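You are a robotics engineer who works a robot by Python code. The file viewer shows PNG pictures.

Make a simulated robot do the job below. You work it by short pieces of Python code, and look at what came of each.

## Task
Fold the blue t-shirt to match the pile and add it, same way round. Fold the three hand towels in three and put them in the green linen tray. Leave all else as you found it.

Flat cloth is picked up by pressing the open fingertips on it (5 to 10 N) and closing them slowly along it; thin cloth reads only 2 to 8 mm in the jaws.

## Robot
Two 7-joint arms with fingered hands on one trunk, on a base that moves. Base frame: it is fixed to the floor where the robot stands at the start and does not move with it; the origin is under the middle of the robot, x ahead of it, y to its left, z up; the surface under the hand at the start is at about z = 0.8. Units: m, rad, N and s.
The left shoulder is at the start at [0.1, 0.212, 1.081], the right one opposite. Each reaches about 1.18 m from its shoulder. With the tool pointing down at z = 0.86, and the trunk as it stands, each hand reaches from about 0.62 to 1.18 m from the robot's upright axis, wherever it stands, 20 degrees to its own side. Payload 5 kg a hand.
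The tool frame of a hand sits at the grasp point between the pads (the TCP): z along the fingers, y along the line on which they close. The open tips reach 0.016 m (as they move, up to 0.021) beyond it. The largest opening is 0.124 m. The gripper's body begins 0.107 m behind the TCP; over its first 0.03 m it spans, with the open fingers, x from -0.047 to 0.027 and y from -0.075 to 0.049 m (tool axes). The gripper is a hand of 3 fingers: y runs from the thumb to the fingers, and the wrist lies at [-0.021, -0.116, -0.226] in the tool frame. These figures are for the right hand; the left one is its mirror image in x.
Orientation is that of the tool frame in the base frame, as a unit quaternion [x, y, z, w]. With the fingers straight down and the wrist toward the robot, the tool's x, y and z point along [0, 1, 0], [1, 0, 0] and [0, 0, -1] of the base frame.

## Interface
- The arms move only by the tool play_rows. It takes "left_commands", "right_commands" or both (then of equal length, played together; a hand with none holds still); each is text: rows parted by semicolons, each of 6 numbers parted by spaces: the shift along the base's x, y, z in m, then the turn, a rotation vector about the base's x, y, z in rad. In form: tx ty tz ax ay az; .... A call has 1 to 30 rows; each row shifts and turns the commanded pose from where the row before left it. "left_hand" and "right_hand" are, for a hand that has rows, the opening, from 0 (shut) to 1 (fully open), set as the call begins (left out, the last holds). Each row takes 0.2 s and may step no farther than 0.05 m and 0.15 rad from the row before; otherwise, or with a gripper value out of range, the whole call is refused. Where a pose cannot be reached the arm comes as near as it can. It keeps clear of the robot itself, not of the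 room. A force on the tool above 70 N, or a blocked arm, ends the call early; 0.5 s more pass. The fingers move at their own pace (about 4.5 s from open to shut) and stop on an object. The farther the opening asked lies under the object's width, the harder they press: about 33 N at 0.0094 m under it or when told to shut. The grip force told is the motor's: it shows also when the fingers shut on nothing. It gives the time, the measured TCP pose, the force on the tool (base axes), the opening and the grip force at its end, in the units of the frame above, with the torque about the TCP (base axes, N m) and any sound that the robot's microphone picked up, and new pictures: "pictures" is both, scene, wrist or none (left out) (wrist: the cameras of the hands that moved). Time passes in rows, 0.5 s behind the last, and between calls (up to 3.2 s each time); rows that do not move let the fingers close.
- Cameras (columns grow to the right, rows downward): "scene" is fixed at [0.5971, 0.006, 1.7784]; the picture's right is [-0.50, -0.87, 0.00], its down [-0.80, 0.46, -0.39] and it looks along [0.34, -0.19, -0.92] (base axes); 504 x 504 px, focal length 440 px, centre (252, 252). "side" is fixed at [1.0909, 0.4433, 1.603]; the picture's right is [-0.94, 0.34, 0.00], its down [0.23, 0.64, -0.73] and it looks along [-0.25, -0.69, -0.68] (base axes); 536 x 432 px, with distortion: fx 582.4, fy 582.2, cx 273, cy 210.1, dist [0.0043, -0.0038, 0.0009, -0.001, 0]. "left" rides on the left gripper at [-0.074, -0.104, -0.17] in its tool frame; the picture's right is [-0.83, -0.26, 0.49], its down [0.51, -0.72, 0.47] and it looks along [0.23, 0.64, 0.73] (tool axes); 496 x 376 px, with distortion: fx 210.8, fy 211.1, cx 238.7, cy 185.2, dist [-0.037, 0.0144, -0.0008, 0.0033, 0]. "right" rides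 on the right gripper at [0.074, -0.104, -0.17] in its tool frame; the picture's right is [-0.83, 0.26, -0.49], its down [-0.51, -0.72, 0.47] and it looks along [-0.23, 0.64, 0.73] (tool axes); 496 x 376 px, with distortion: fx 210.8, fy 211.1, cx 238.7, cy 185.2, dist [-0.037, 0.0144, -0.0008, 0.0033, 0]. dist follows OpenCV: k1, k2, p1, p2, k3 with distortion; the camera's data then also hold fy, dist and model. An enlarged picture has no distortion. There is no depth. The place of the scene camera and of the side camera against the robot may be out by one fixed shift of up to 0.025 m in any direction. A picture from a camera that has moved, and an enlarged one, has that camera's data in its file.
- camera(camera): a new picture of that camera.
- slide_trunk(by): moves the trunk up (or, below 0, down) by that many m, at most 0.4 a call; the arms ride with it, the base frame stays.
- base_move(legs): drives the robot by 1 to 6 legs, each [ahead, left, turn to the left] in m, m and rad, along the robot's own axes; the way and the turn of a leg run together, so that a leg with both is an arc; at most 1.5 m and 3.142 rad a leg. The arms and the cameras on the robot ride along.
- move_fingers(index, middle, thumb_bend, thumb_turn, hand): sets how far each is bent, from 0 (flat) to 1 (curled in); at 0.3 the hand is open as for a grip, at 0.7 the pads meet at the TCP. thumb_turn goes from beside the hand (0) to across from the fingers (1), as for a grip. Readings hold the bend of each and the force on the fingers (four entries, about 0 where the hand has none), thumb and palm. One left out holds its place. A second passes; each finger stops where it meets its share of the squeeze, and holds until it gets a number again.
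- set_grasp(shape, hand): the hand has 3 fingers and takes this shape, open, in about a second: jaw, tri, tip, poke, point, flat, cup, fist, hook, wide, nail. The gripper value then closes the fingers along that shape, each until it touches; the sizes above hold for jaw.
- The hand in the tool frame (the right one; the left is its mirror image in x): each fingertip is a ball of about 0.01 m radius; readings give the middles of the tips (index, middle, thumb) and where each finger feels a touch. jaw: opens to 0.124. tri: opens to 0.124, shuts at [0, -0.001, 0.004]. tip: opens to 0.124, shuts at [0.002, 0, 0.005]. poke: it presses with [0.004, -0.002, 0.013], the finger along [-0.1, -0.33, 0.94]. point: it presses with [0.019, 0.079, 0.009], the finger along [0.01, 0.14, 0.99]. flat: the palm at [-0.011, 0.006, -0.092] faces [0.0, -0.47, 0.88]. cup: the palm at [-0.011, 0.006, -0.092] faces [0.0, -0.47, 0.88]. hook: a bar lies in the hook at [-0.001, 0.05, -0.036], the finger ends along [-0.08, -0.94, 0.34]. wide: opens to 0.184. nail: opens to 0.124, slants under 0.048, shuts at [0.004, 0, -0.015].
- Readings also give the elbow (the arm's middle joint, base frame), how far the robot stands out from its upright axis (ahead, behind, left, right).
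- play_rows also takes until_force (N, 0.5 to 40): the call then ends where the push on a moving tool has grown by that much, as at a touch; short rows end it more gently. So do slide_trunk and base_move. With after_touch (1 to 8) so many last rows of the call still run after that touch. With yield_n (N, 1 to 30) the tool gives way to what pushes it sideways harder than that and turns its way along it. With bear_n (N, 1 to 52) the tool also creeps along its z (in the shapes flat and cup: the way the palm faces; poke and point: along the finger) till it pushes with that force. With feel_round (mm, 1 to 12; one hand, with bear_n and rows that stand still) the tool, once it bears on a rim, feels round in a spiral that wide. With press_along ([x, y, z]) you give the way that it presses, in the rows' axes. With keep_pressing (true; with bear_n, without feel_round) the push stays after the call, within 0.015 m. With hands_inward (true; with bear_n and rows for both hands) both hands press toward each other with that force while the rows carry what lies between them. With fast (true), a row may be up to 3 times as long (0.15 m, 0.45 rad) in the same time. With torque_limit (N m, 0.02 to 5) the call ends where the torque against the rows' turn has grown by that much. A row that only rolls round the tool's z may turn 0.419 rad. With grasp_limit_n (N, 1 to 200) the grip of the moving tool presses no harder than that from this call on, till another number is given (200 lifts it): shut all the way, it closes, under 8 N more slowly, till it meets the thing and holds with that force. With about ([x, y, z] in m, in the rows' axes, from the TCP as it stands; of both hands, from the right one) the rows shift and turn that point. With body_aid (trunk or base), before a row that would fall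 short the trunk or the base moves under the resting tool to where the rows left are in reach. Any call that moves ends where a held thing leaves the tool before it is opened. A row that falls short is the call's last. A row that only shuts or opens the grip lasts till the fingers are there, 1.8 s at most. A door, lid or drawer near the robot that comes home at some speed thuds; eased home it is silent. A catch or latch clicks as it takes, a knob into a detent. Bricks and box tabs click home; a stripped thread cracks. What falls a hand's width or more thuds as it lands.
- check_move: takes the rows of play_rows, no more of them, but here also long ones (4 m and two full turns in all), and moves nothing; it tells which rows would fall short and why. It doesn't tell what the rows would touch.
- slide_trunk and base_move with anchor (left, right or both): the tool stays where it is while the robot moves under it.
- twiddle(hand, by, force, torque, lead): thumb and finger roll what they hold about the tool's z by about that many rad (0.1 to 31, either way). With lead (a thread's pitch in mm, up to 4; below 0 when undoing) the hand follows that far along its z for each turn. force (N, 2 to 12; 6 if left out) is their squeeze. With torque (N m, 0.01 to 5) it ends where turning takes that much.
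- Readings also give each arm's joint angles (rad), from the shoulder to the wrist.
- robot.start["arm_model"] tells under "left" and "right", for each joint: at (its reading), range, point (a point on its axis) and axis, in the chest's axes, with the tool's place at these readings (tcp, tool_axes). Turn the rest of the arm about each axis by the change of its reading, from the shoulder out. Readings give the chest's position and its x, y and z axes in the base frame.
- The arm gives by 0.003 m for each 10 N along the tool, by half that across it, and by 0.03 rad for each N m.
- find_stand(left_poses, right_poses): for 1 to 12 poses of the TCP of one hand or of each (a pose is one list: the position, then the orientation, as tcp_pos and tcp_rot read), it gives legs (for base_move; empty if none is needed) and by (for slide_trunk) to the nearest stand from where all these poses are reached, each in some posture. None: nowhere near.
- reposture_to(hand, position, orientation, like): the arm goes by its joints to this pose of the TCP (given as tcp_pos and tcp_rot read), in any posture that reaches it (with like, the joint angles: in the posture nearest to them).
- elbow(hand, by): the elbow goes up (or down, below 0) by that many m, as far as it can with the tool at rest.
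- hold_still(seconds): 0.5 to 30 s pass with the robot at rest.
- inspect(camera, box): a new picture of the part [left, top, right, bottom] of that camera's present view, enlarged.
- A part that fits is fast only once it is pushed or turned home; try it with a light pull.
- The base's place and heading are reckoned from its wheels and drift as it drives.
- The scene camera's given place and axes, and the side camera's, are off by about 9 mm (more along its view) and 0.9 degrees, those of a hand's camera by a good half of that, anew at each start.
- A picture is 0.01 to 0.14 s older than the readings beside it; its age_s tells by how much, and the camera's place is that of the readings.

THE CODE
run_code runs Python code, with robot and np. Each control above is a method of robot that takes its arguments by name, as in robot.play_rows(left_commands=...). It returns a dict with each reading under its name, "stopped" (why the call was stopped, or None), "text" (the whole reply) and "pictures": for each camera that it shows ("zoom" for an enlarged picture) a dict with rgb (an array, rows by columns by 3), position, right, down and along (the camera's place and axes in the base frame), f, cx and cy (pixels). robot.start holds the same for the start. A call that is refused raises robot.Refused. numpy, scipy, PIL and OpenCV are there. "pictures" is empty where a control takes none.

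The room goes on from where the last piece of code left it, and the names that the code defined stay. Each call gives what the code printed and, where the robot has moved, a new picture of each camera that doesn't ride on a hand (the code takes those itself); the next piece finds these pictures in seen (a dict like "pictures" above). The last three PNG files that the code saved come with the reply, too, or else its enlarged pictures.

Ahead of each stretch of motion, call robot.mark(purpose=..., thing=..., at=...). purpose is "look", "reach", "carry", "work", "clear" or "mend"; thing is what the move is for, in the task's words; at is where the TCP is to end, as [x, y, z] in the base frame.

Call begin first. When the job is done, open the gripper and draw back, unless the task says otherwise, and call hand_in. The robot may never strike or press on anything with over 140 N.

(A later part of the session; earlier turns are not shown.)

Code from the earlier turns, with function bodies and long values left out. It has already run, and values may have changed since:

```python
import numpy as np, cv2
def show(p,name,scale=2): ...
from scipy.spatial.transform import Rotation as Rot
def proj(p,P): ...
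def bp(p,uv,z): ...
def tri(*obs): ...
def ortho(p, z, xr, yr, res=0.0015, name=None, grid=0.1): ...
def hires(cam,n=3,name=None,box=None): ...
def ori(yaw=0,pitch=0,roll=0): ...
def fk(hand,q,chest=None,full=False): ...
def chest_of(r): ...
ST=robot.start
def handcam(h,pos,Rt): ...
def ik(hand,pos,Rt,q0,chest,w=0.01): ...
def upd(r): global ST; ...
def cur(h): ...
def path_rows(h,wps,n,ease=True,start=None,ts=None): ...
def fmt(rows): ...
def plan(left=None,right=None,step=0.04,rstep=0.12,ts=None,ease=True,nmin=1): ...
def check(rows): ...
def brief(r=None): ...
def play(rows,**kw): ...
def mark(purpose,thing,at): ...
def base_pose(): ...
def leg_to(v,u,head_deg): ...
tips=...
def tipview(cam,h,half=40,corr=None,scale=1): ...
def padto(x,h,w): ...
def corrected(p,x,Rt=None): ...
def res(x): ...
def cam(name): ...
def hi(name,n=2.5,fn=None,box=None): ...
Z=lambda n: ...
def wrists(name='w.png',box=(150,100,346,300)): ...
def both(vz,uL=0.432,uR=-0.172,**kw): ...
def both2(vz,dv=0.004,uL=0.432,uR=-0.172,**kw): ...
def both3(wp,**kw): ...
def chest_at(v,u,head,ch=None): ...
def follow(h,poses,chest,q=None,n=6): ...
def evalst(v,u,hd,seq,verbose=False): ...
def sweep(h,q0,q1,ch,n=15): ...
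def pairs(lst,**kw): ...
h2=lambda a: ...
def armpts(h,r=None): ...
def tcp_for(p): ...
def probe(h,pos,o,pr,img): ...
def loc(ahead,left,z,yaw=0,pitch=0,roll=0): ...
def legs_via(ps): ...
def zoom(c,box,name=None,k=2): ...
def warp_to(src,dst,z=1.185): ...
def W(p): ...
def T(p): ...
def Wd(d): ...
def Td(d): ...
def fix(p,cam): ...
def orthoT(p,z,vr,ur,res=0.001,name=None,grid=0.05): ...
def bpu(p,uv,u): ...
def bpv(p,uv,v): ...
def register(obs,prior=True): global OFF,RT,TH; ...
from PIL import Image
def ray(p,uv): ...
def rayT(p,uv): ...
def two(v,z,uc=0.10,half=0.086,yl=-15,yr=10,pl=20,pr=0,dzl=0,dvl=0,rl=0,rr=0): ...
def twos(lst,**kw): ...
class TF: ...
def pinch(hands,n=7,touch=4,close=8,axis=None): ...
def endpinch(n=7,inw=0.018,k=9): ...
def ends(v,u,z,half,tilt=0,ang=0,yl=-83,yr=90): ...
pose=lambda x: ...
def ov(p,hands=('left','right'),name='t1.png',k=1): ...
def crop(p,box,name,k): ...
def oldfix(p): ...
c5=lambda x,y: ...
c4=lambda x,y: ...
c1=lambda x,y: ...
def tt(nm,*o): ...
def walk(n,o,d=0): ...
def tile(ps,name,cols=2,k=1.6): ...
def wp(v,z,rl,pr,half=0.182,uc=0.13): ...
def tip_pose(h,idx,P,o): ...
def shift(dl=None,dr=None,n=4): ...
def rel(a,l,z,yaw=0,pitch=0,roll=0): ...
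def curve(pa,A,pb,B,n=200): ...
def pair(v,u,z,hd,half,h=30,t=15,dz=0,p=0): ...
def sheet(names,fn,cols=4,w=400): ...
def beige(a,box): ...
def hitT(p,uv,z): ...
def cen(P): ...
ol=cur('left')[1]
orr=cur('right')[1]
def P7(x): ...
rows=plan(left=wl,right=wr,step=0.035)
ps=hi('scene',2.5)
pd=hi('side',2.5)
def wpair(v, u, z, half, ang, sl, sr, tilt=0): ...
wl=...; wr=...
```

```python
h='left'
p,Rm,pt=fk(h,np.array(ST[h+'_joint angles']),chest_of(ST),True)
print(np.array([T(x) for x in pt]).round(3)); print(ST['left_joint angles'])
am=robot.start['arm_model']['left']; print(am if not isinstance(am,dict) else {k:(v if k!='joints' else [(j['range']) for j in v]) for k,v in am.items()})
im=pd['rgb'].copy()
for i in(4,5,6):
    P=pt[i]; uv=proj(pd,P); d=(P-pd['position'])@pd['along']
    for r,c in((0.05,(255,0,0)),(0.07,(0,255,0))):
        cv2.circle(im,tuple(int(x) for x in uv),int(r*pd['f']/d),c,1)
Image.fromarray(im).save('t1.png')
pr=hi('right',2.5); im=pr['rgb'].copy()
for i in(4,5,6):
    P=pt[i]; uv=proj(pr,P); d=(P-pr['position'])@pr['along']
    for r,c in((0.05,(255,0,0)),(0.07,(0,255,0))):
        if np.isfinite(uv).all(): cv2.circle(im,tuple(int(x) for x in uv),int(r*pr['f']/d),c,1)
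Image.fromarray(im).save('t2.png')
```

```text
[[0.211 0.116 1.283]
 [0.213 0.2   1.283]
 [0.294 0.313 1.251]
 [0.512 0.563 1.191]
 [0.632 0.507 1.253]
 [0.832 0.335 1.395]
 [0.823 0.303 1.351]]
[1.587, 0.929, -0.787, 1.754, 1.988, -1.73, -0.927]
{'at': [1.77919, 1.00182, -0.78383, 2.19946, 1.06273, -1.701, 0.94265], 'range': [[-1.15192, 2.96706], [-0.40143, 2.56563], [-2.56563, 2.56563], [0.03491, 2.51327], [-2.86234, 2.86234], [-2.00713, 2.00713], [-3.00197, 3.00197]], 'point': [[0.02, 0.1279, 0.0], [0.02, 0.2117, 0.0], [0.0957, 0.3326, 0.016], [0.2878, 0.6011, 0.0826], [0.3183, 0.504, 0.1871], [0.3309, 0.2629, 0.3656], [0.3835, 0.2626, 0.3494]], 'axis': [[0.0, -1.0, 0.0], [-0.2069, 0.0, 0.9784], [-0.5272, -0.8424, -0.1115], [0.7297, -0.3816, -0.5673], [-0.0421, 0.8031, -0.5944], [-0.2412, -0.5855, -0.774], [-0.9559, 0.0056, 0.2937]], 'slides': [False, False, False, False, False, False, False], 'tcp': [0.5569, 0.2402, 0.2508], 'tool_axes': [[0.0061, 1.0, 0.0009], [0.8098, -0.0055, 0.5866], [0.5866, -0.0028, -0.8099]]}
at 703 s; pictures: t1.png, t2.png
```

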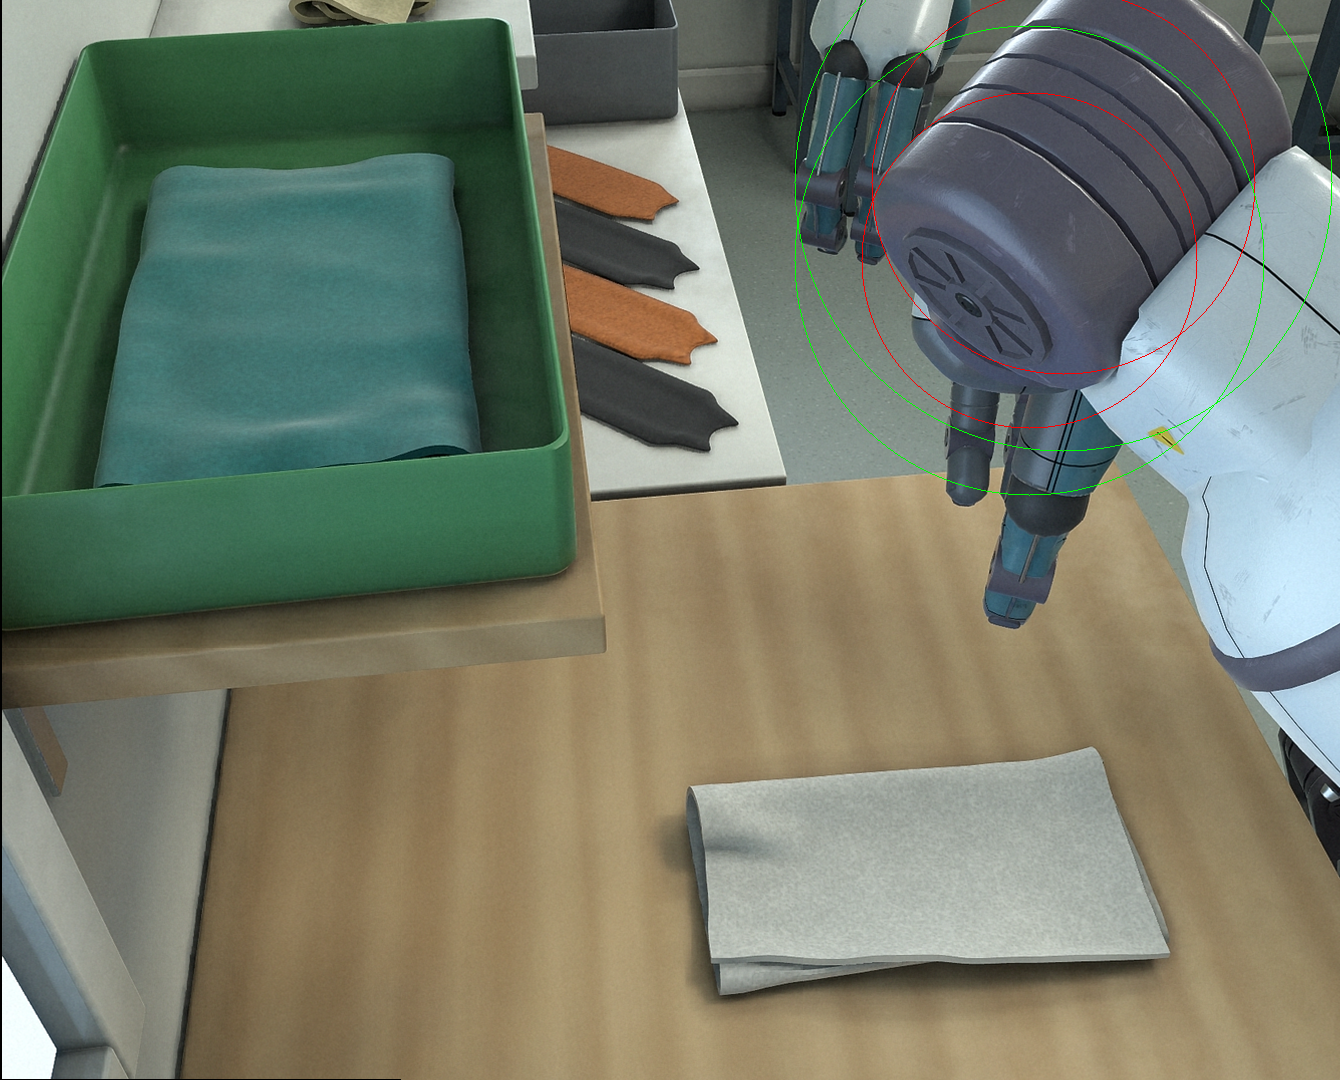

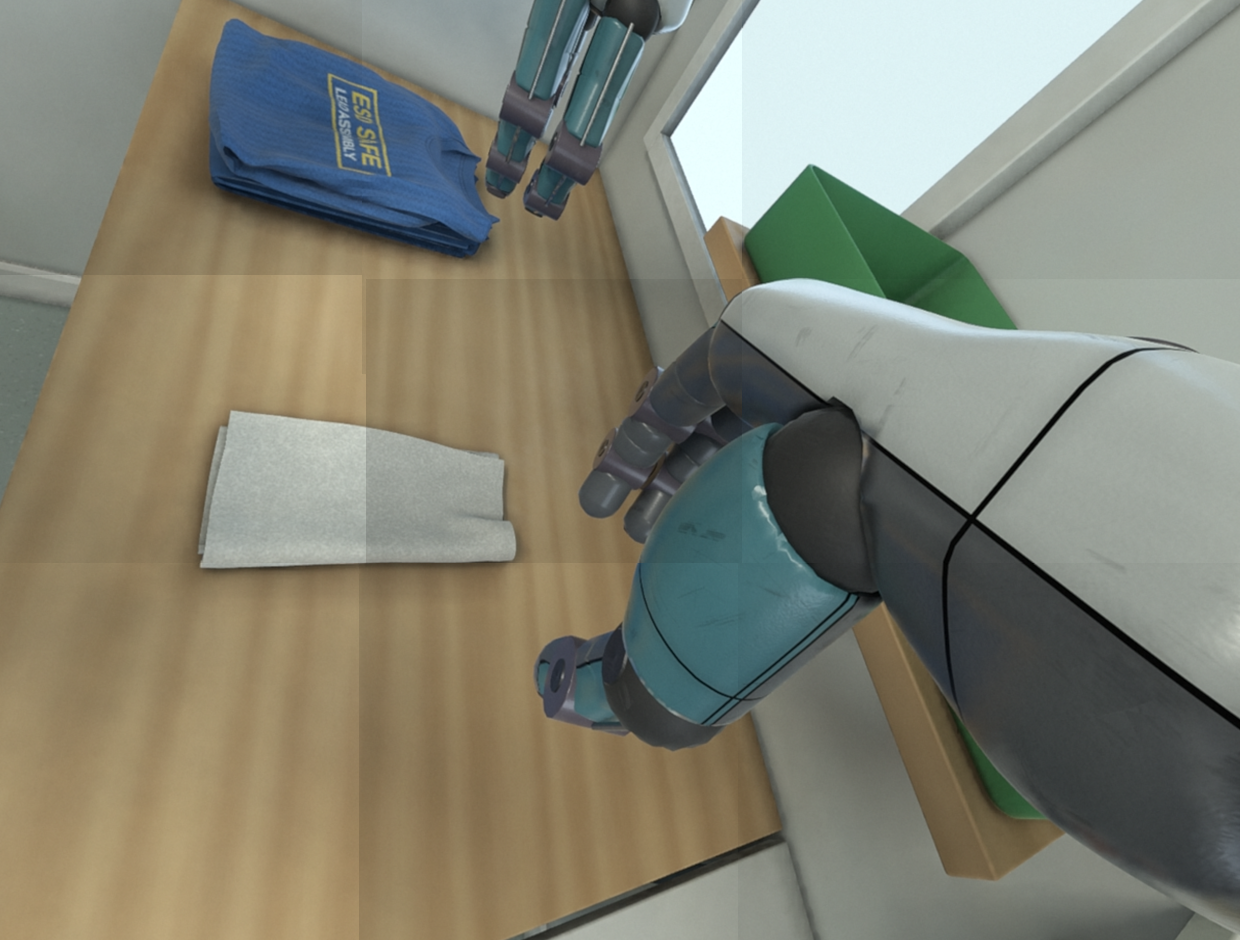

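```python
sl,sr=12,4
L,R=wpair(0.755,0.156,0.836,0.092,-91,sl,sr)
print(T(L[0]),T(R[0]))
wl=[(W([0.77,0.27,1.0]),ori(-130)),(W([0.80,0.275,0.87]),ori(-155)),(W([0.835,0.225,0.839]),ori(-165)),L]
wr=[(W([0.71,0.03,1.02]),ori(38)),(W([0.672,0.11,0.90]),ori(14)),(W([0.662,0.15,0.85]),ori(5)),R]
rows=plan(left=wl,right=wr,step=0.035)
def wrist_clear(h,rows):
    p,R_=cur(h); out=[]
    for r in rows[h]:
        p=p+r[:3]; R_=Rot.from_rotvec(r[3:])*R_
        w=T(p+R_.apply([0.021 if h=='left' else -0.021,-0.116,-0.226]))
        q=np.clip(w,[0.946,-0.183,1.141],[1.2,0.252,1.232]); out.append(np.linalg.norm(w-q))
    return np.array(out).round(3)
print(len(rows['left']),wrist_clear('left',rows))
seq=[wpair(0.755,0.156,0.822,0.076,-91,sl,sr),wpair(0.725,0.145,0.845,0.078,-80,sl,sr),wpair(0.70,0.10,0.93,0.08,-50,sl,sr),wpair(0.73,0.05,1.18,0.081,-15,sl,sr,3),wpair(0.80,0.035,1.31,0.082,-3,sl,sr,6),wpair(0.93,0.035,1.345,0.082,0,sl,sr,8),wpair(1.06,0.035,1.31,0.082,0,sl,sr,8),wpair(1.08,0.035,1.21,0.082,0,sl,sr,6)]
r2=plan(left=wl+[a for a,b in seq],right=wr+[b for a,b in seq],step=0.04)
print(check(rows)); print(check(r2)); print(wrist_clear('left',r2))
```

```text
[0.847  0.1544 0.836 ] [0.663  0.1576 0.836 ]
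18 [0.21  0.198 0.179 0.162 0.148 0.136 0.127 0.116 0.104 0.09  0.08  0.077 0.072 0.074 0.077 0.079 0.079 0.079]
every row is in reach
left fingertips at the last pose, as now bent (base frame): [[0.884, -0.069, 0.831], [0.881, -0.094, 0.831], [0.955, -0.084, 0.833]]
right fingertips at the last pose, as now bent (base frame): [[0.777, -0.029, 0.831], [0.773, -0.052, 0.831], [0.705, -0.022, 0.833]]
every row is in reach
left fingertips at the last pose, as now bent (base frame): [[1.124, -0.212, 1.206], [1.148, -0.214, 1.208], [1.137, -0.141, 1.207]]
right fingertips at the last pose, as now bent (base frame): [[1.09, -0.3, 1.204], [1.113, -0.304, 1.206], [1.084, -0.372, 1.207]]
[0.21  0.196 0.175 0.157 0.143 0.131 0.121 0.107 0.092 0.08  0.077 0.071 0.075 0.077 0.078 0.093 0.086 0.076 0.07  0.07  0.073 0.081 0.093 0.103 0.114 0.125 0.14  0.161
 0.188 0.216 0.245 0.272 0.298 0.321 0.338 0.345 0.346 0.345 0.342 0.338 0.331 0.322 0.311 0.297 0.272 0.237 0.213 0.202]
at 703 s; pictures: scene, side
```

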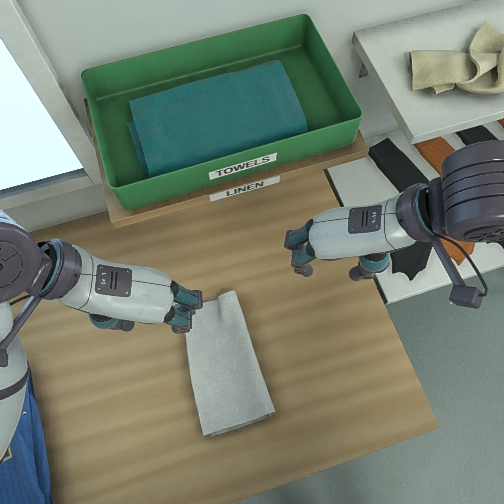

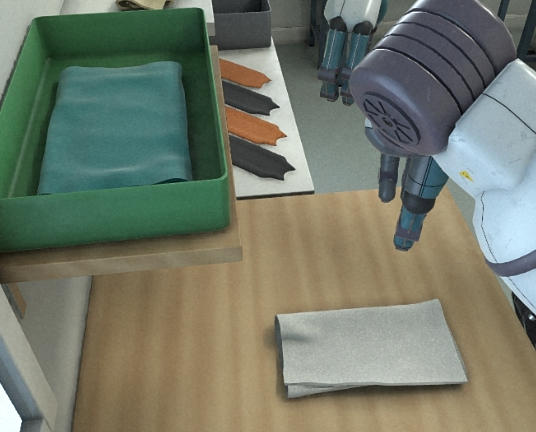

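```python
wl=[(W([0.755,0.27,1.0]),ori(-130)),(W([0.765,0.28,0.875]),ori(-155)),(W([0.80,0.265,0.836]),ori(-163))]
wr=[(W([0.71,0.03,1.02]),ori(38)),(W([0.672,0.11,0.90]),ori(14)),(W([0.662,0.15,0.85]),ori(5))]
rows=plan(left=wl,right=wr,step=0.035)
print(wrist_clear('left',rows),check(rows))
mark('reach','white hand towel',L[0])
play(rows); brief(); print(armpts('left'),armpts('right'))
pl=hi('left',2.5); pr=hi('right',2.5); pd=hi('side',2.5)
show(pd,'t1.png',1); show(pr,'t2.png',1); show(pl,'t3.png',1)
```

```text
[0.21  0.198 0.179 0.163 0.151 0.141 0.134 0.124 0.113 0.103 0.097 0.092 0.088 0.088] every row is in reach
left fingertips at the last pose, as now bent (base frame): [[0.866, 0.046, 0.832], [0.866, 0.021, 0.832], [0.939, 0.038, 0.833]]
right fingertips at the last pose, as now bent (base frame): [[0.774, -0.035, 0.845], [0.771, -0.058, 0.844], [0.702, -0.031, 0.846]]
t 706.9 stopped: None
  left T [0.7998 0.2649 0.8366] yaw,roll,-pitch [-162.9    0.2   -0. ] F [0.0, 0.3, 0.3] w 0.0509 g 0.1 elbowT [0.54 0.51 1.12]
  right T [0.6619 0.1505 0.85  ] yaw,roll,-pitch [5.1 0.4 0.1] F [-0.7, 0.0, 0.4] w 0.0521 g 0.1 elbowT [ 0.66 -0.3   1.16]
{'elbow': array([0.542, 0.508, 1.122]), 'bulge': array([0.774, 0.366, 1.085]), 'wrist': array([0.917, 0.278, 1.063])} {'elbow': array([ 0.662, -0.303,  1.159]), 'bulge': array([ 0.592, -0.042,  1.107]), 'wrist': array([0.549, 0.117, 1.076])}
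at 707 s; pictures: scene, side, t1.png, t2.png, t3.png
```

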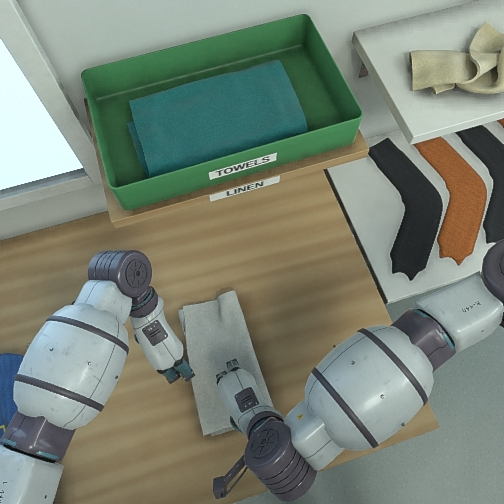

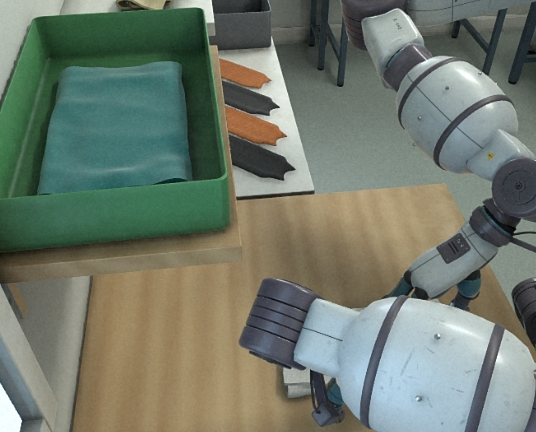

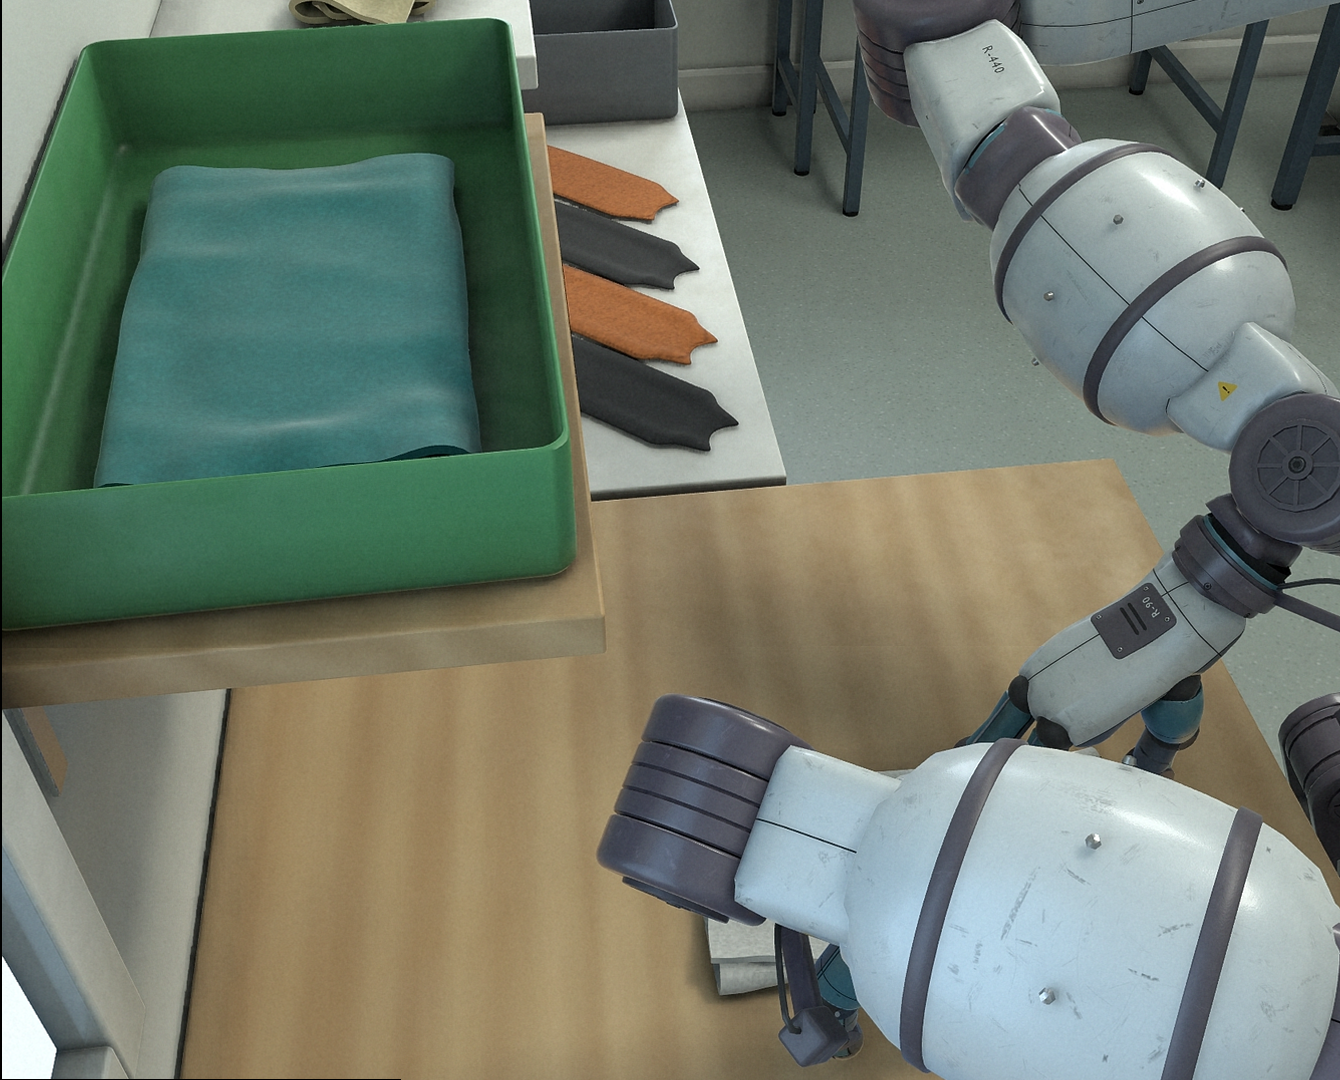

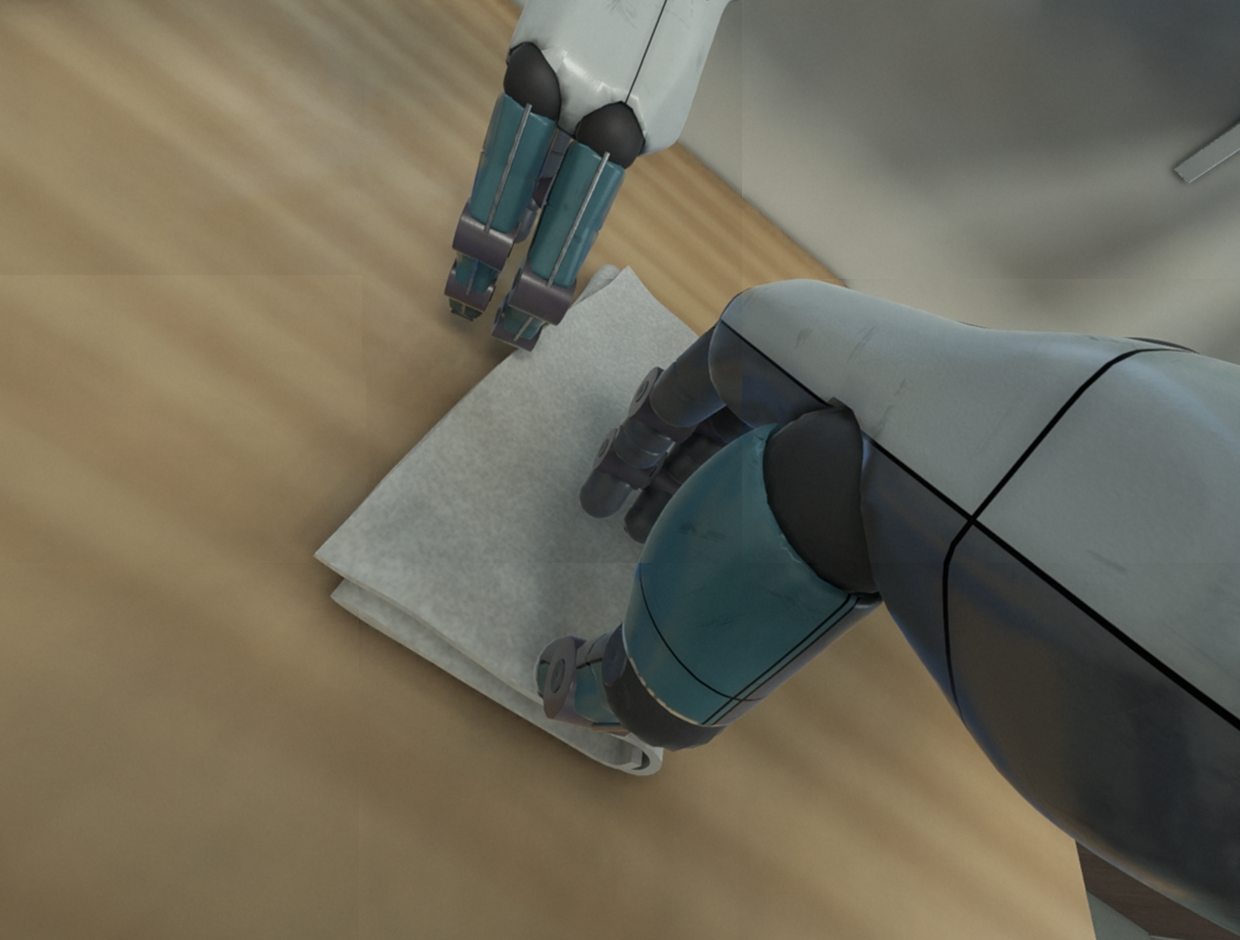

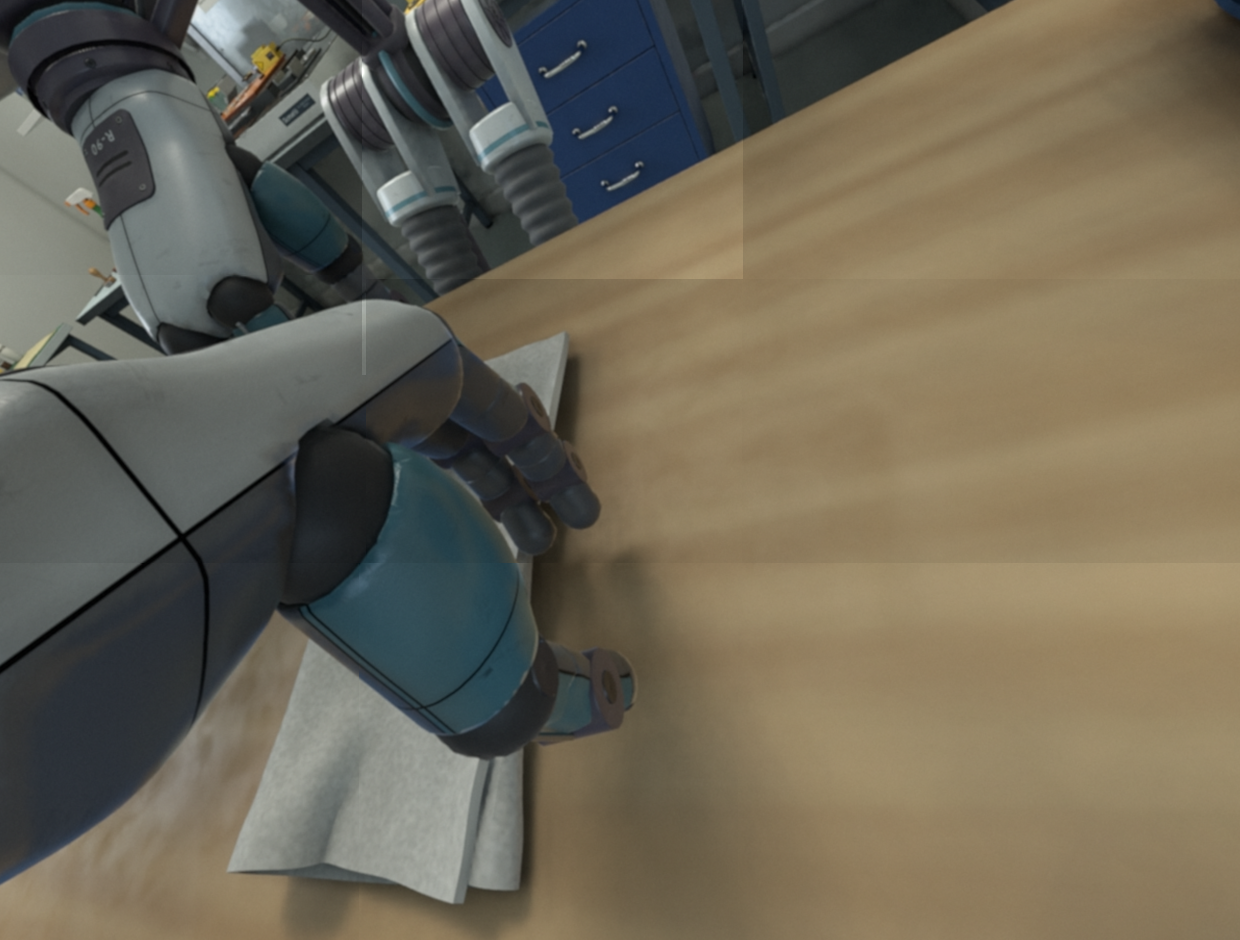

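```python
ps=hi('scene',2.5)
tt('far flap corner',(pl,(458,903)),(ps,(457,767)))
tt('far flap corner',(pr,(628,267)),(ps,(457,767)))
tt('near flap corner',(pr,(315,555)),(pl,(566,333)),(ps,(510,1088)))
tt('near fold corner',(pr,(332,596)),(ps,(527,1090)))
tt('far right corner',(pl,(229,872)),(ps,(587,727)))
show(ps,'t1.png',1)
```

```text
far flap corner [0.8973 0.2075 0.8159] [0.0038, 0.0038]
far flap corner [0.8892 0.2082 0.8288] [0.0012, 0.0012]
near flap corner [0.6236 0.2396 0.8107] [0.004, 0.0014, 0.0032]
near fold corner [0.6165 0.2273 0.8054] [0.0028, 0.0028]
far right corner [0.8921 0.086  0.8277] [0.0039, 0.0039]
at 707 s; pictures: t1.png
```

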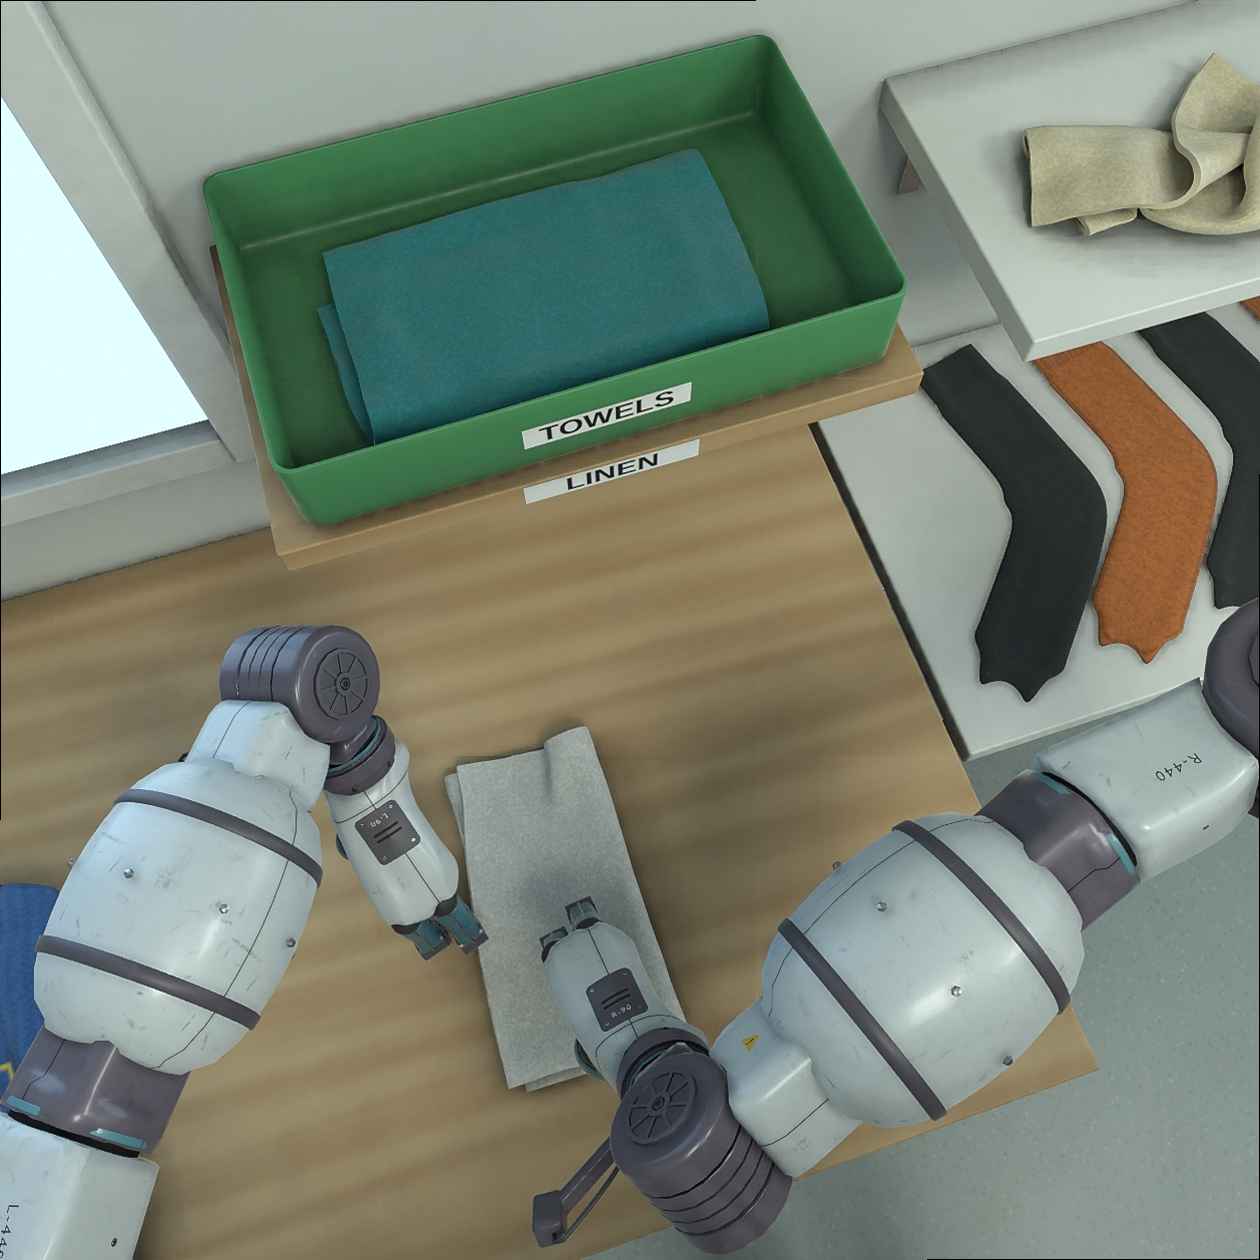

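```python
L,R=wpair(0.755,0.157,0.832,0.092,-92,sl,sr)
print(T(L[0]),T(R[0]))
wl=[(W([0.803,0.245,0.844]),ori(-165)),(W([0.822,0.20,0.843]),ori(-168)),(W([0.842,0.162,0.838]),ori(-170)),L]
wr=[R]
rows=plan(left=wl,right=wr,step=0.018)
print(wrist_clear('left',rows),check(rows))
play(rows); brief(); print(armpts('left'))
pl=hi('left',2.5); pr=hi('right',2.5); ps=hi('scene',2.5)
ov(pl,('left',),'t3.png'); ov(pr,('right',),'t2.png'); show(ps,'t1.png',1)
for h in('left','right'): print(h,T(tips(h)).round(4))
```

```text
[0.8469 0.1538 0.832 ] [0.6631 0.1602 0.832 ]
[0.085 0.078 0.075 0.073 0.072 0.072 0.074 0.076 0.08  0.083] every row is in reach
left fingertips at the last pose, as now bent (base frame): [[0.884, -0.069, 0.827], [0.881, -0.094, 0.827], [0.955, -0.086, 0.829]]
right fingertips at the last pose, as now bent (base frame): [[0.778, -0.028, 0.827], [0.774, -0.051, 0.827], [0.706, -0.02, 0.828]]
t 709.2 stopped: None
  left T [0.8471 0.154  0.8319] yaw,roll,-pitch [-169.9    0.1   -0.2] F [-0.5, 0.9, 0.6] w 0.0509 g 0.0 elbowT [0.62 0.41 1.14]
  right T [0.663  0.1599 0.8316] yaw,roll,-pitch [ 2.   0.1 -0.2] F [-0.6, 0.1, 0.3] w 0.0521 g 0.0 elbowT [ 0.66 -0.29  1.14]
{'elbow': array([0.616, 0.414, 1.138]), 'bulge': array([0.833, 0.253, 1.088]), 'wrist': array([0.966, 0.154, 1.057])}
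left [[0.8112 0.1566 0.827 ]
 [0.8142 0.1327 0.8272]
 [0.8835 0.1611 0.8282]]
right [[0.6975 0.1689 0.8267]
 [0.6986 0.1468 0.8267]
 [0.627  0.1595 0.8278]]
at 709 s; pictures: scene, side, t3.png, t2.png, t1.png
```

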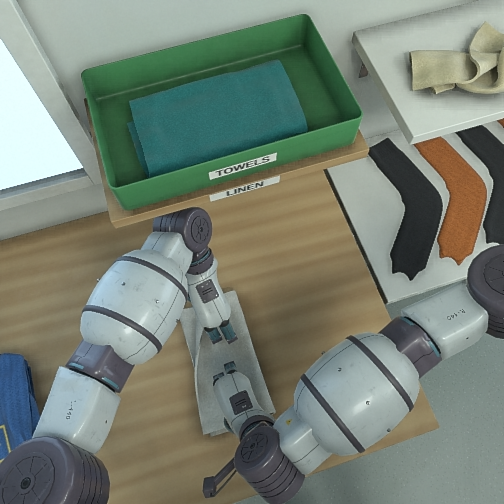

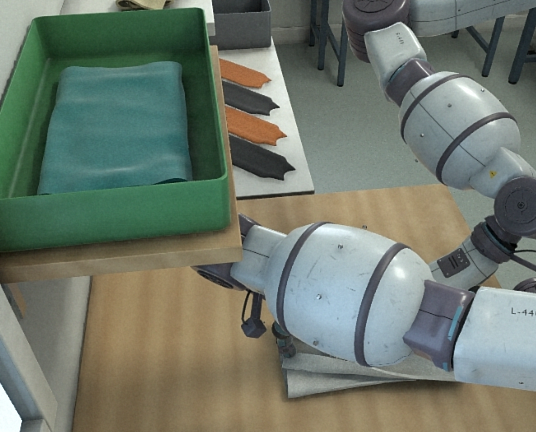

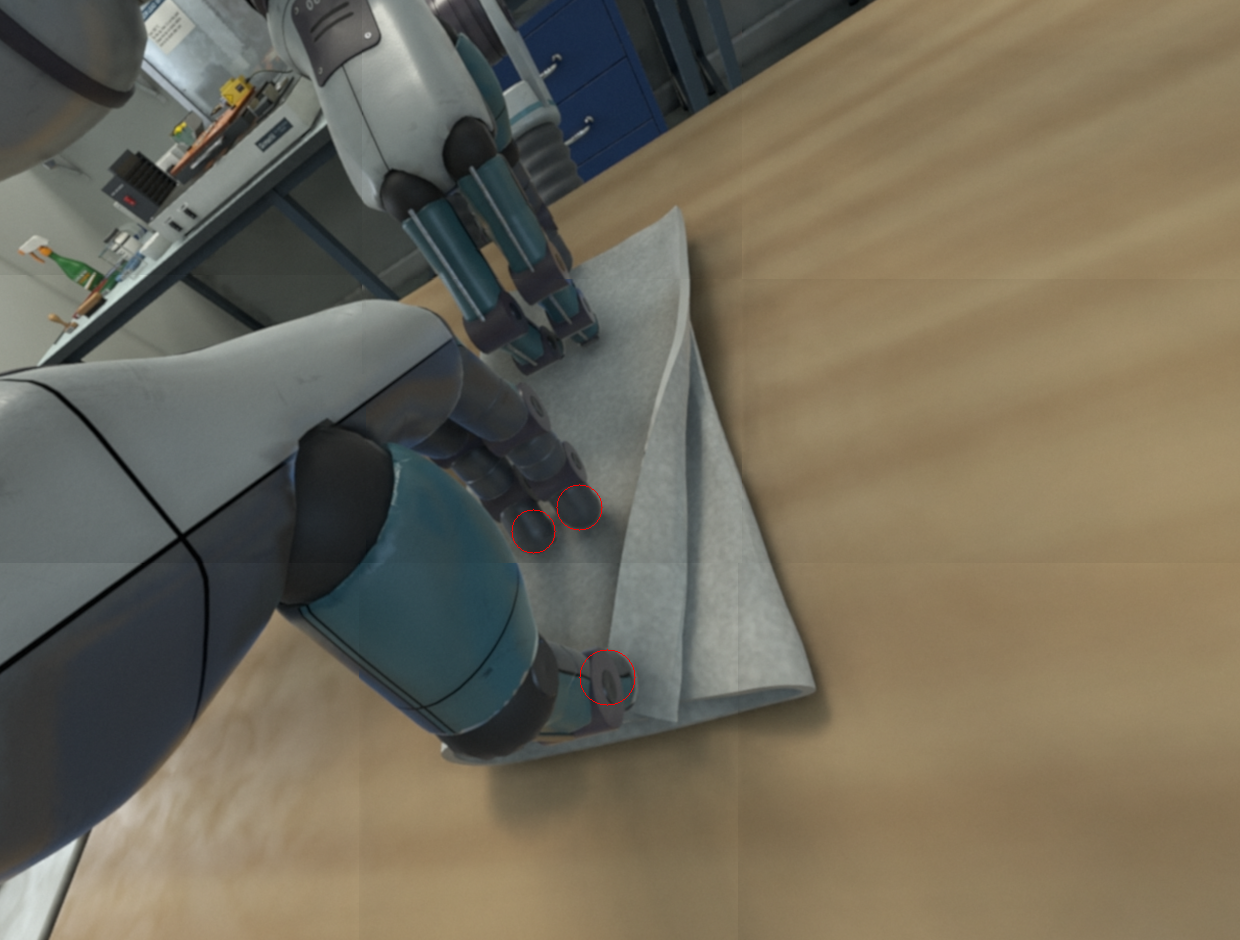

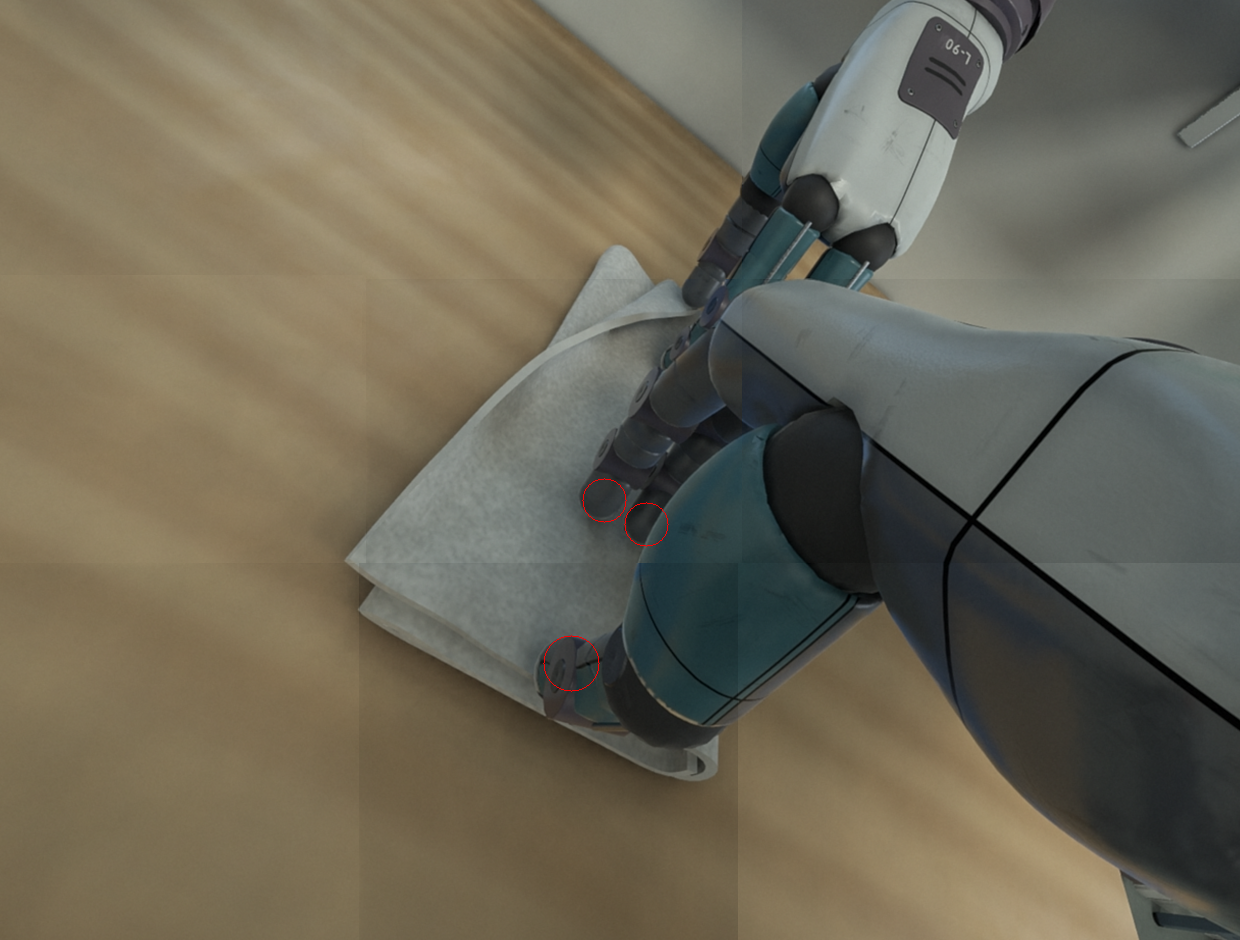

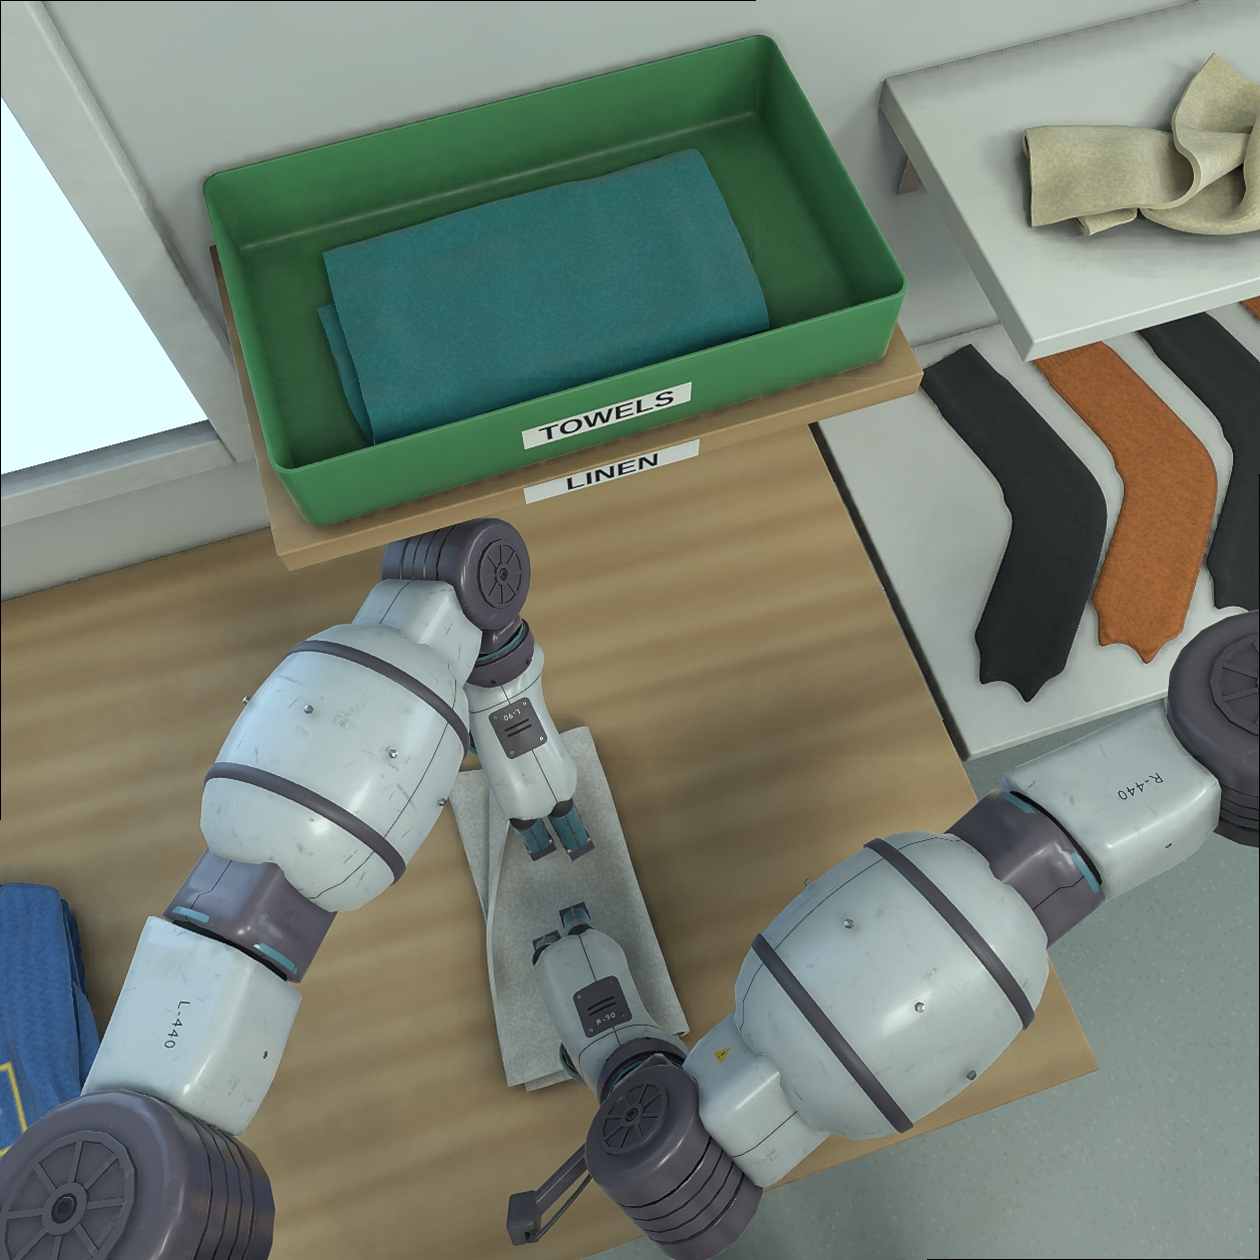

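```python
pd=hi('side',2.5)
z1=zoom('side',(255,320,365,410),'t1.png'); z2=zoom('left',(190,150,350,320),'t2.png'); z3=zoom('right',(190,80,320,190),'t3.png')
```

```text
at 709 s; pictures: t1.png, t2.png, t3.png
```

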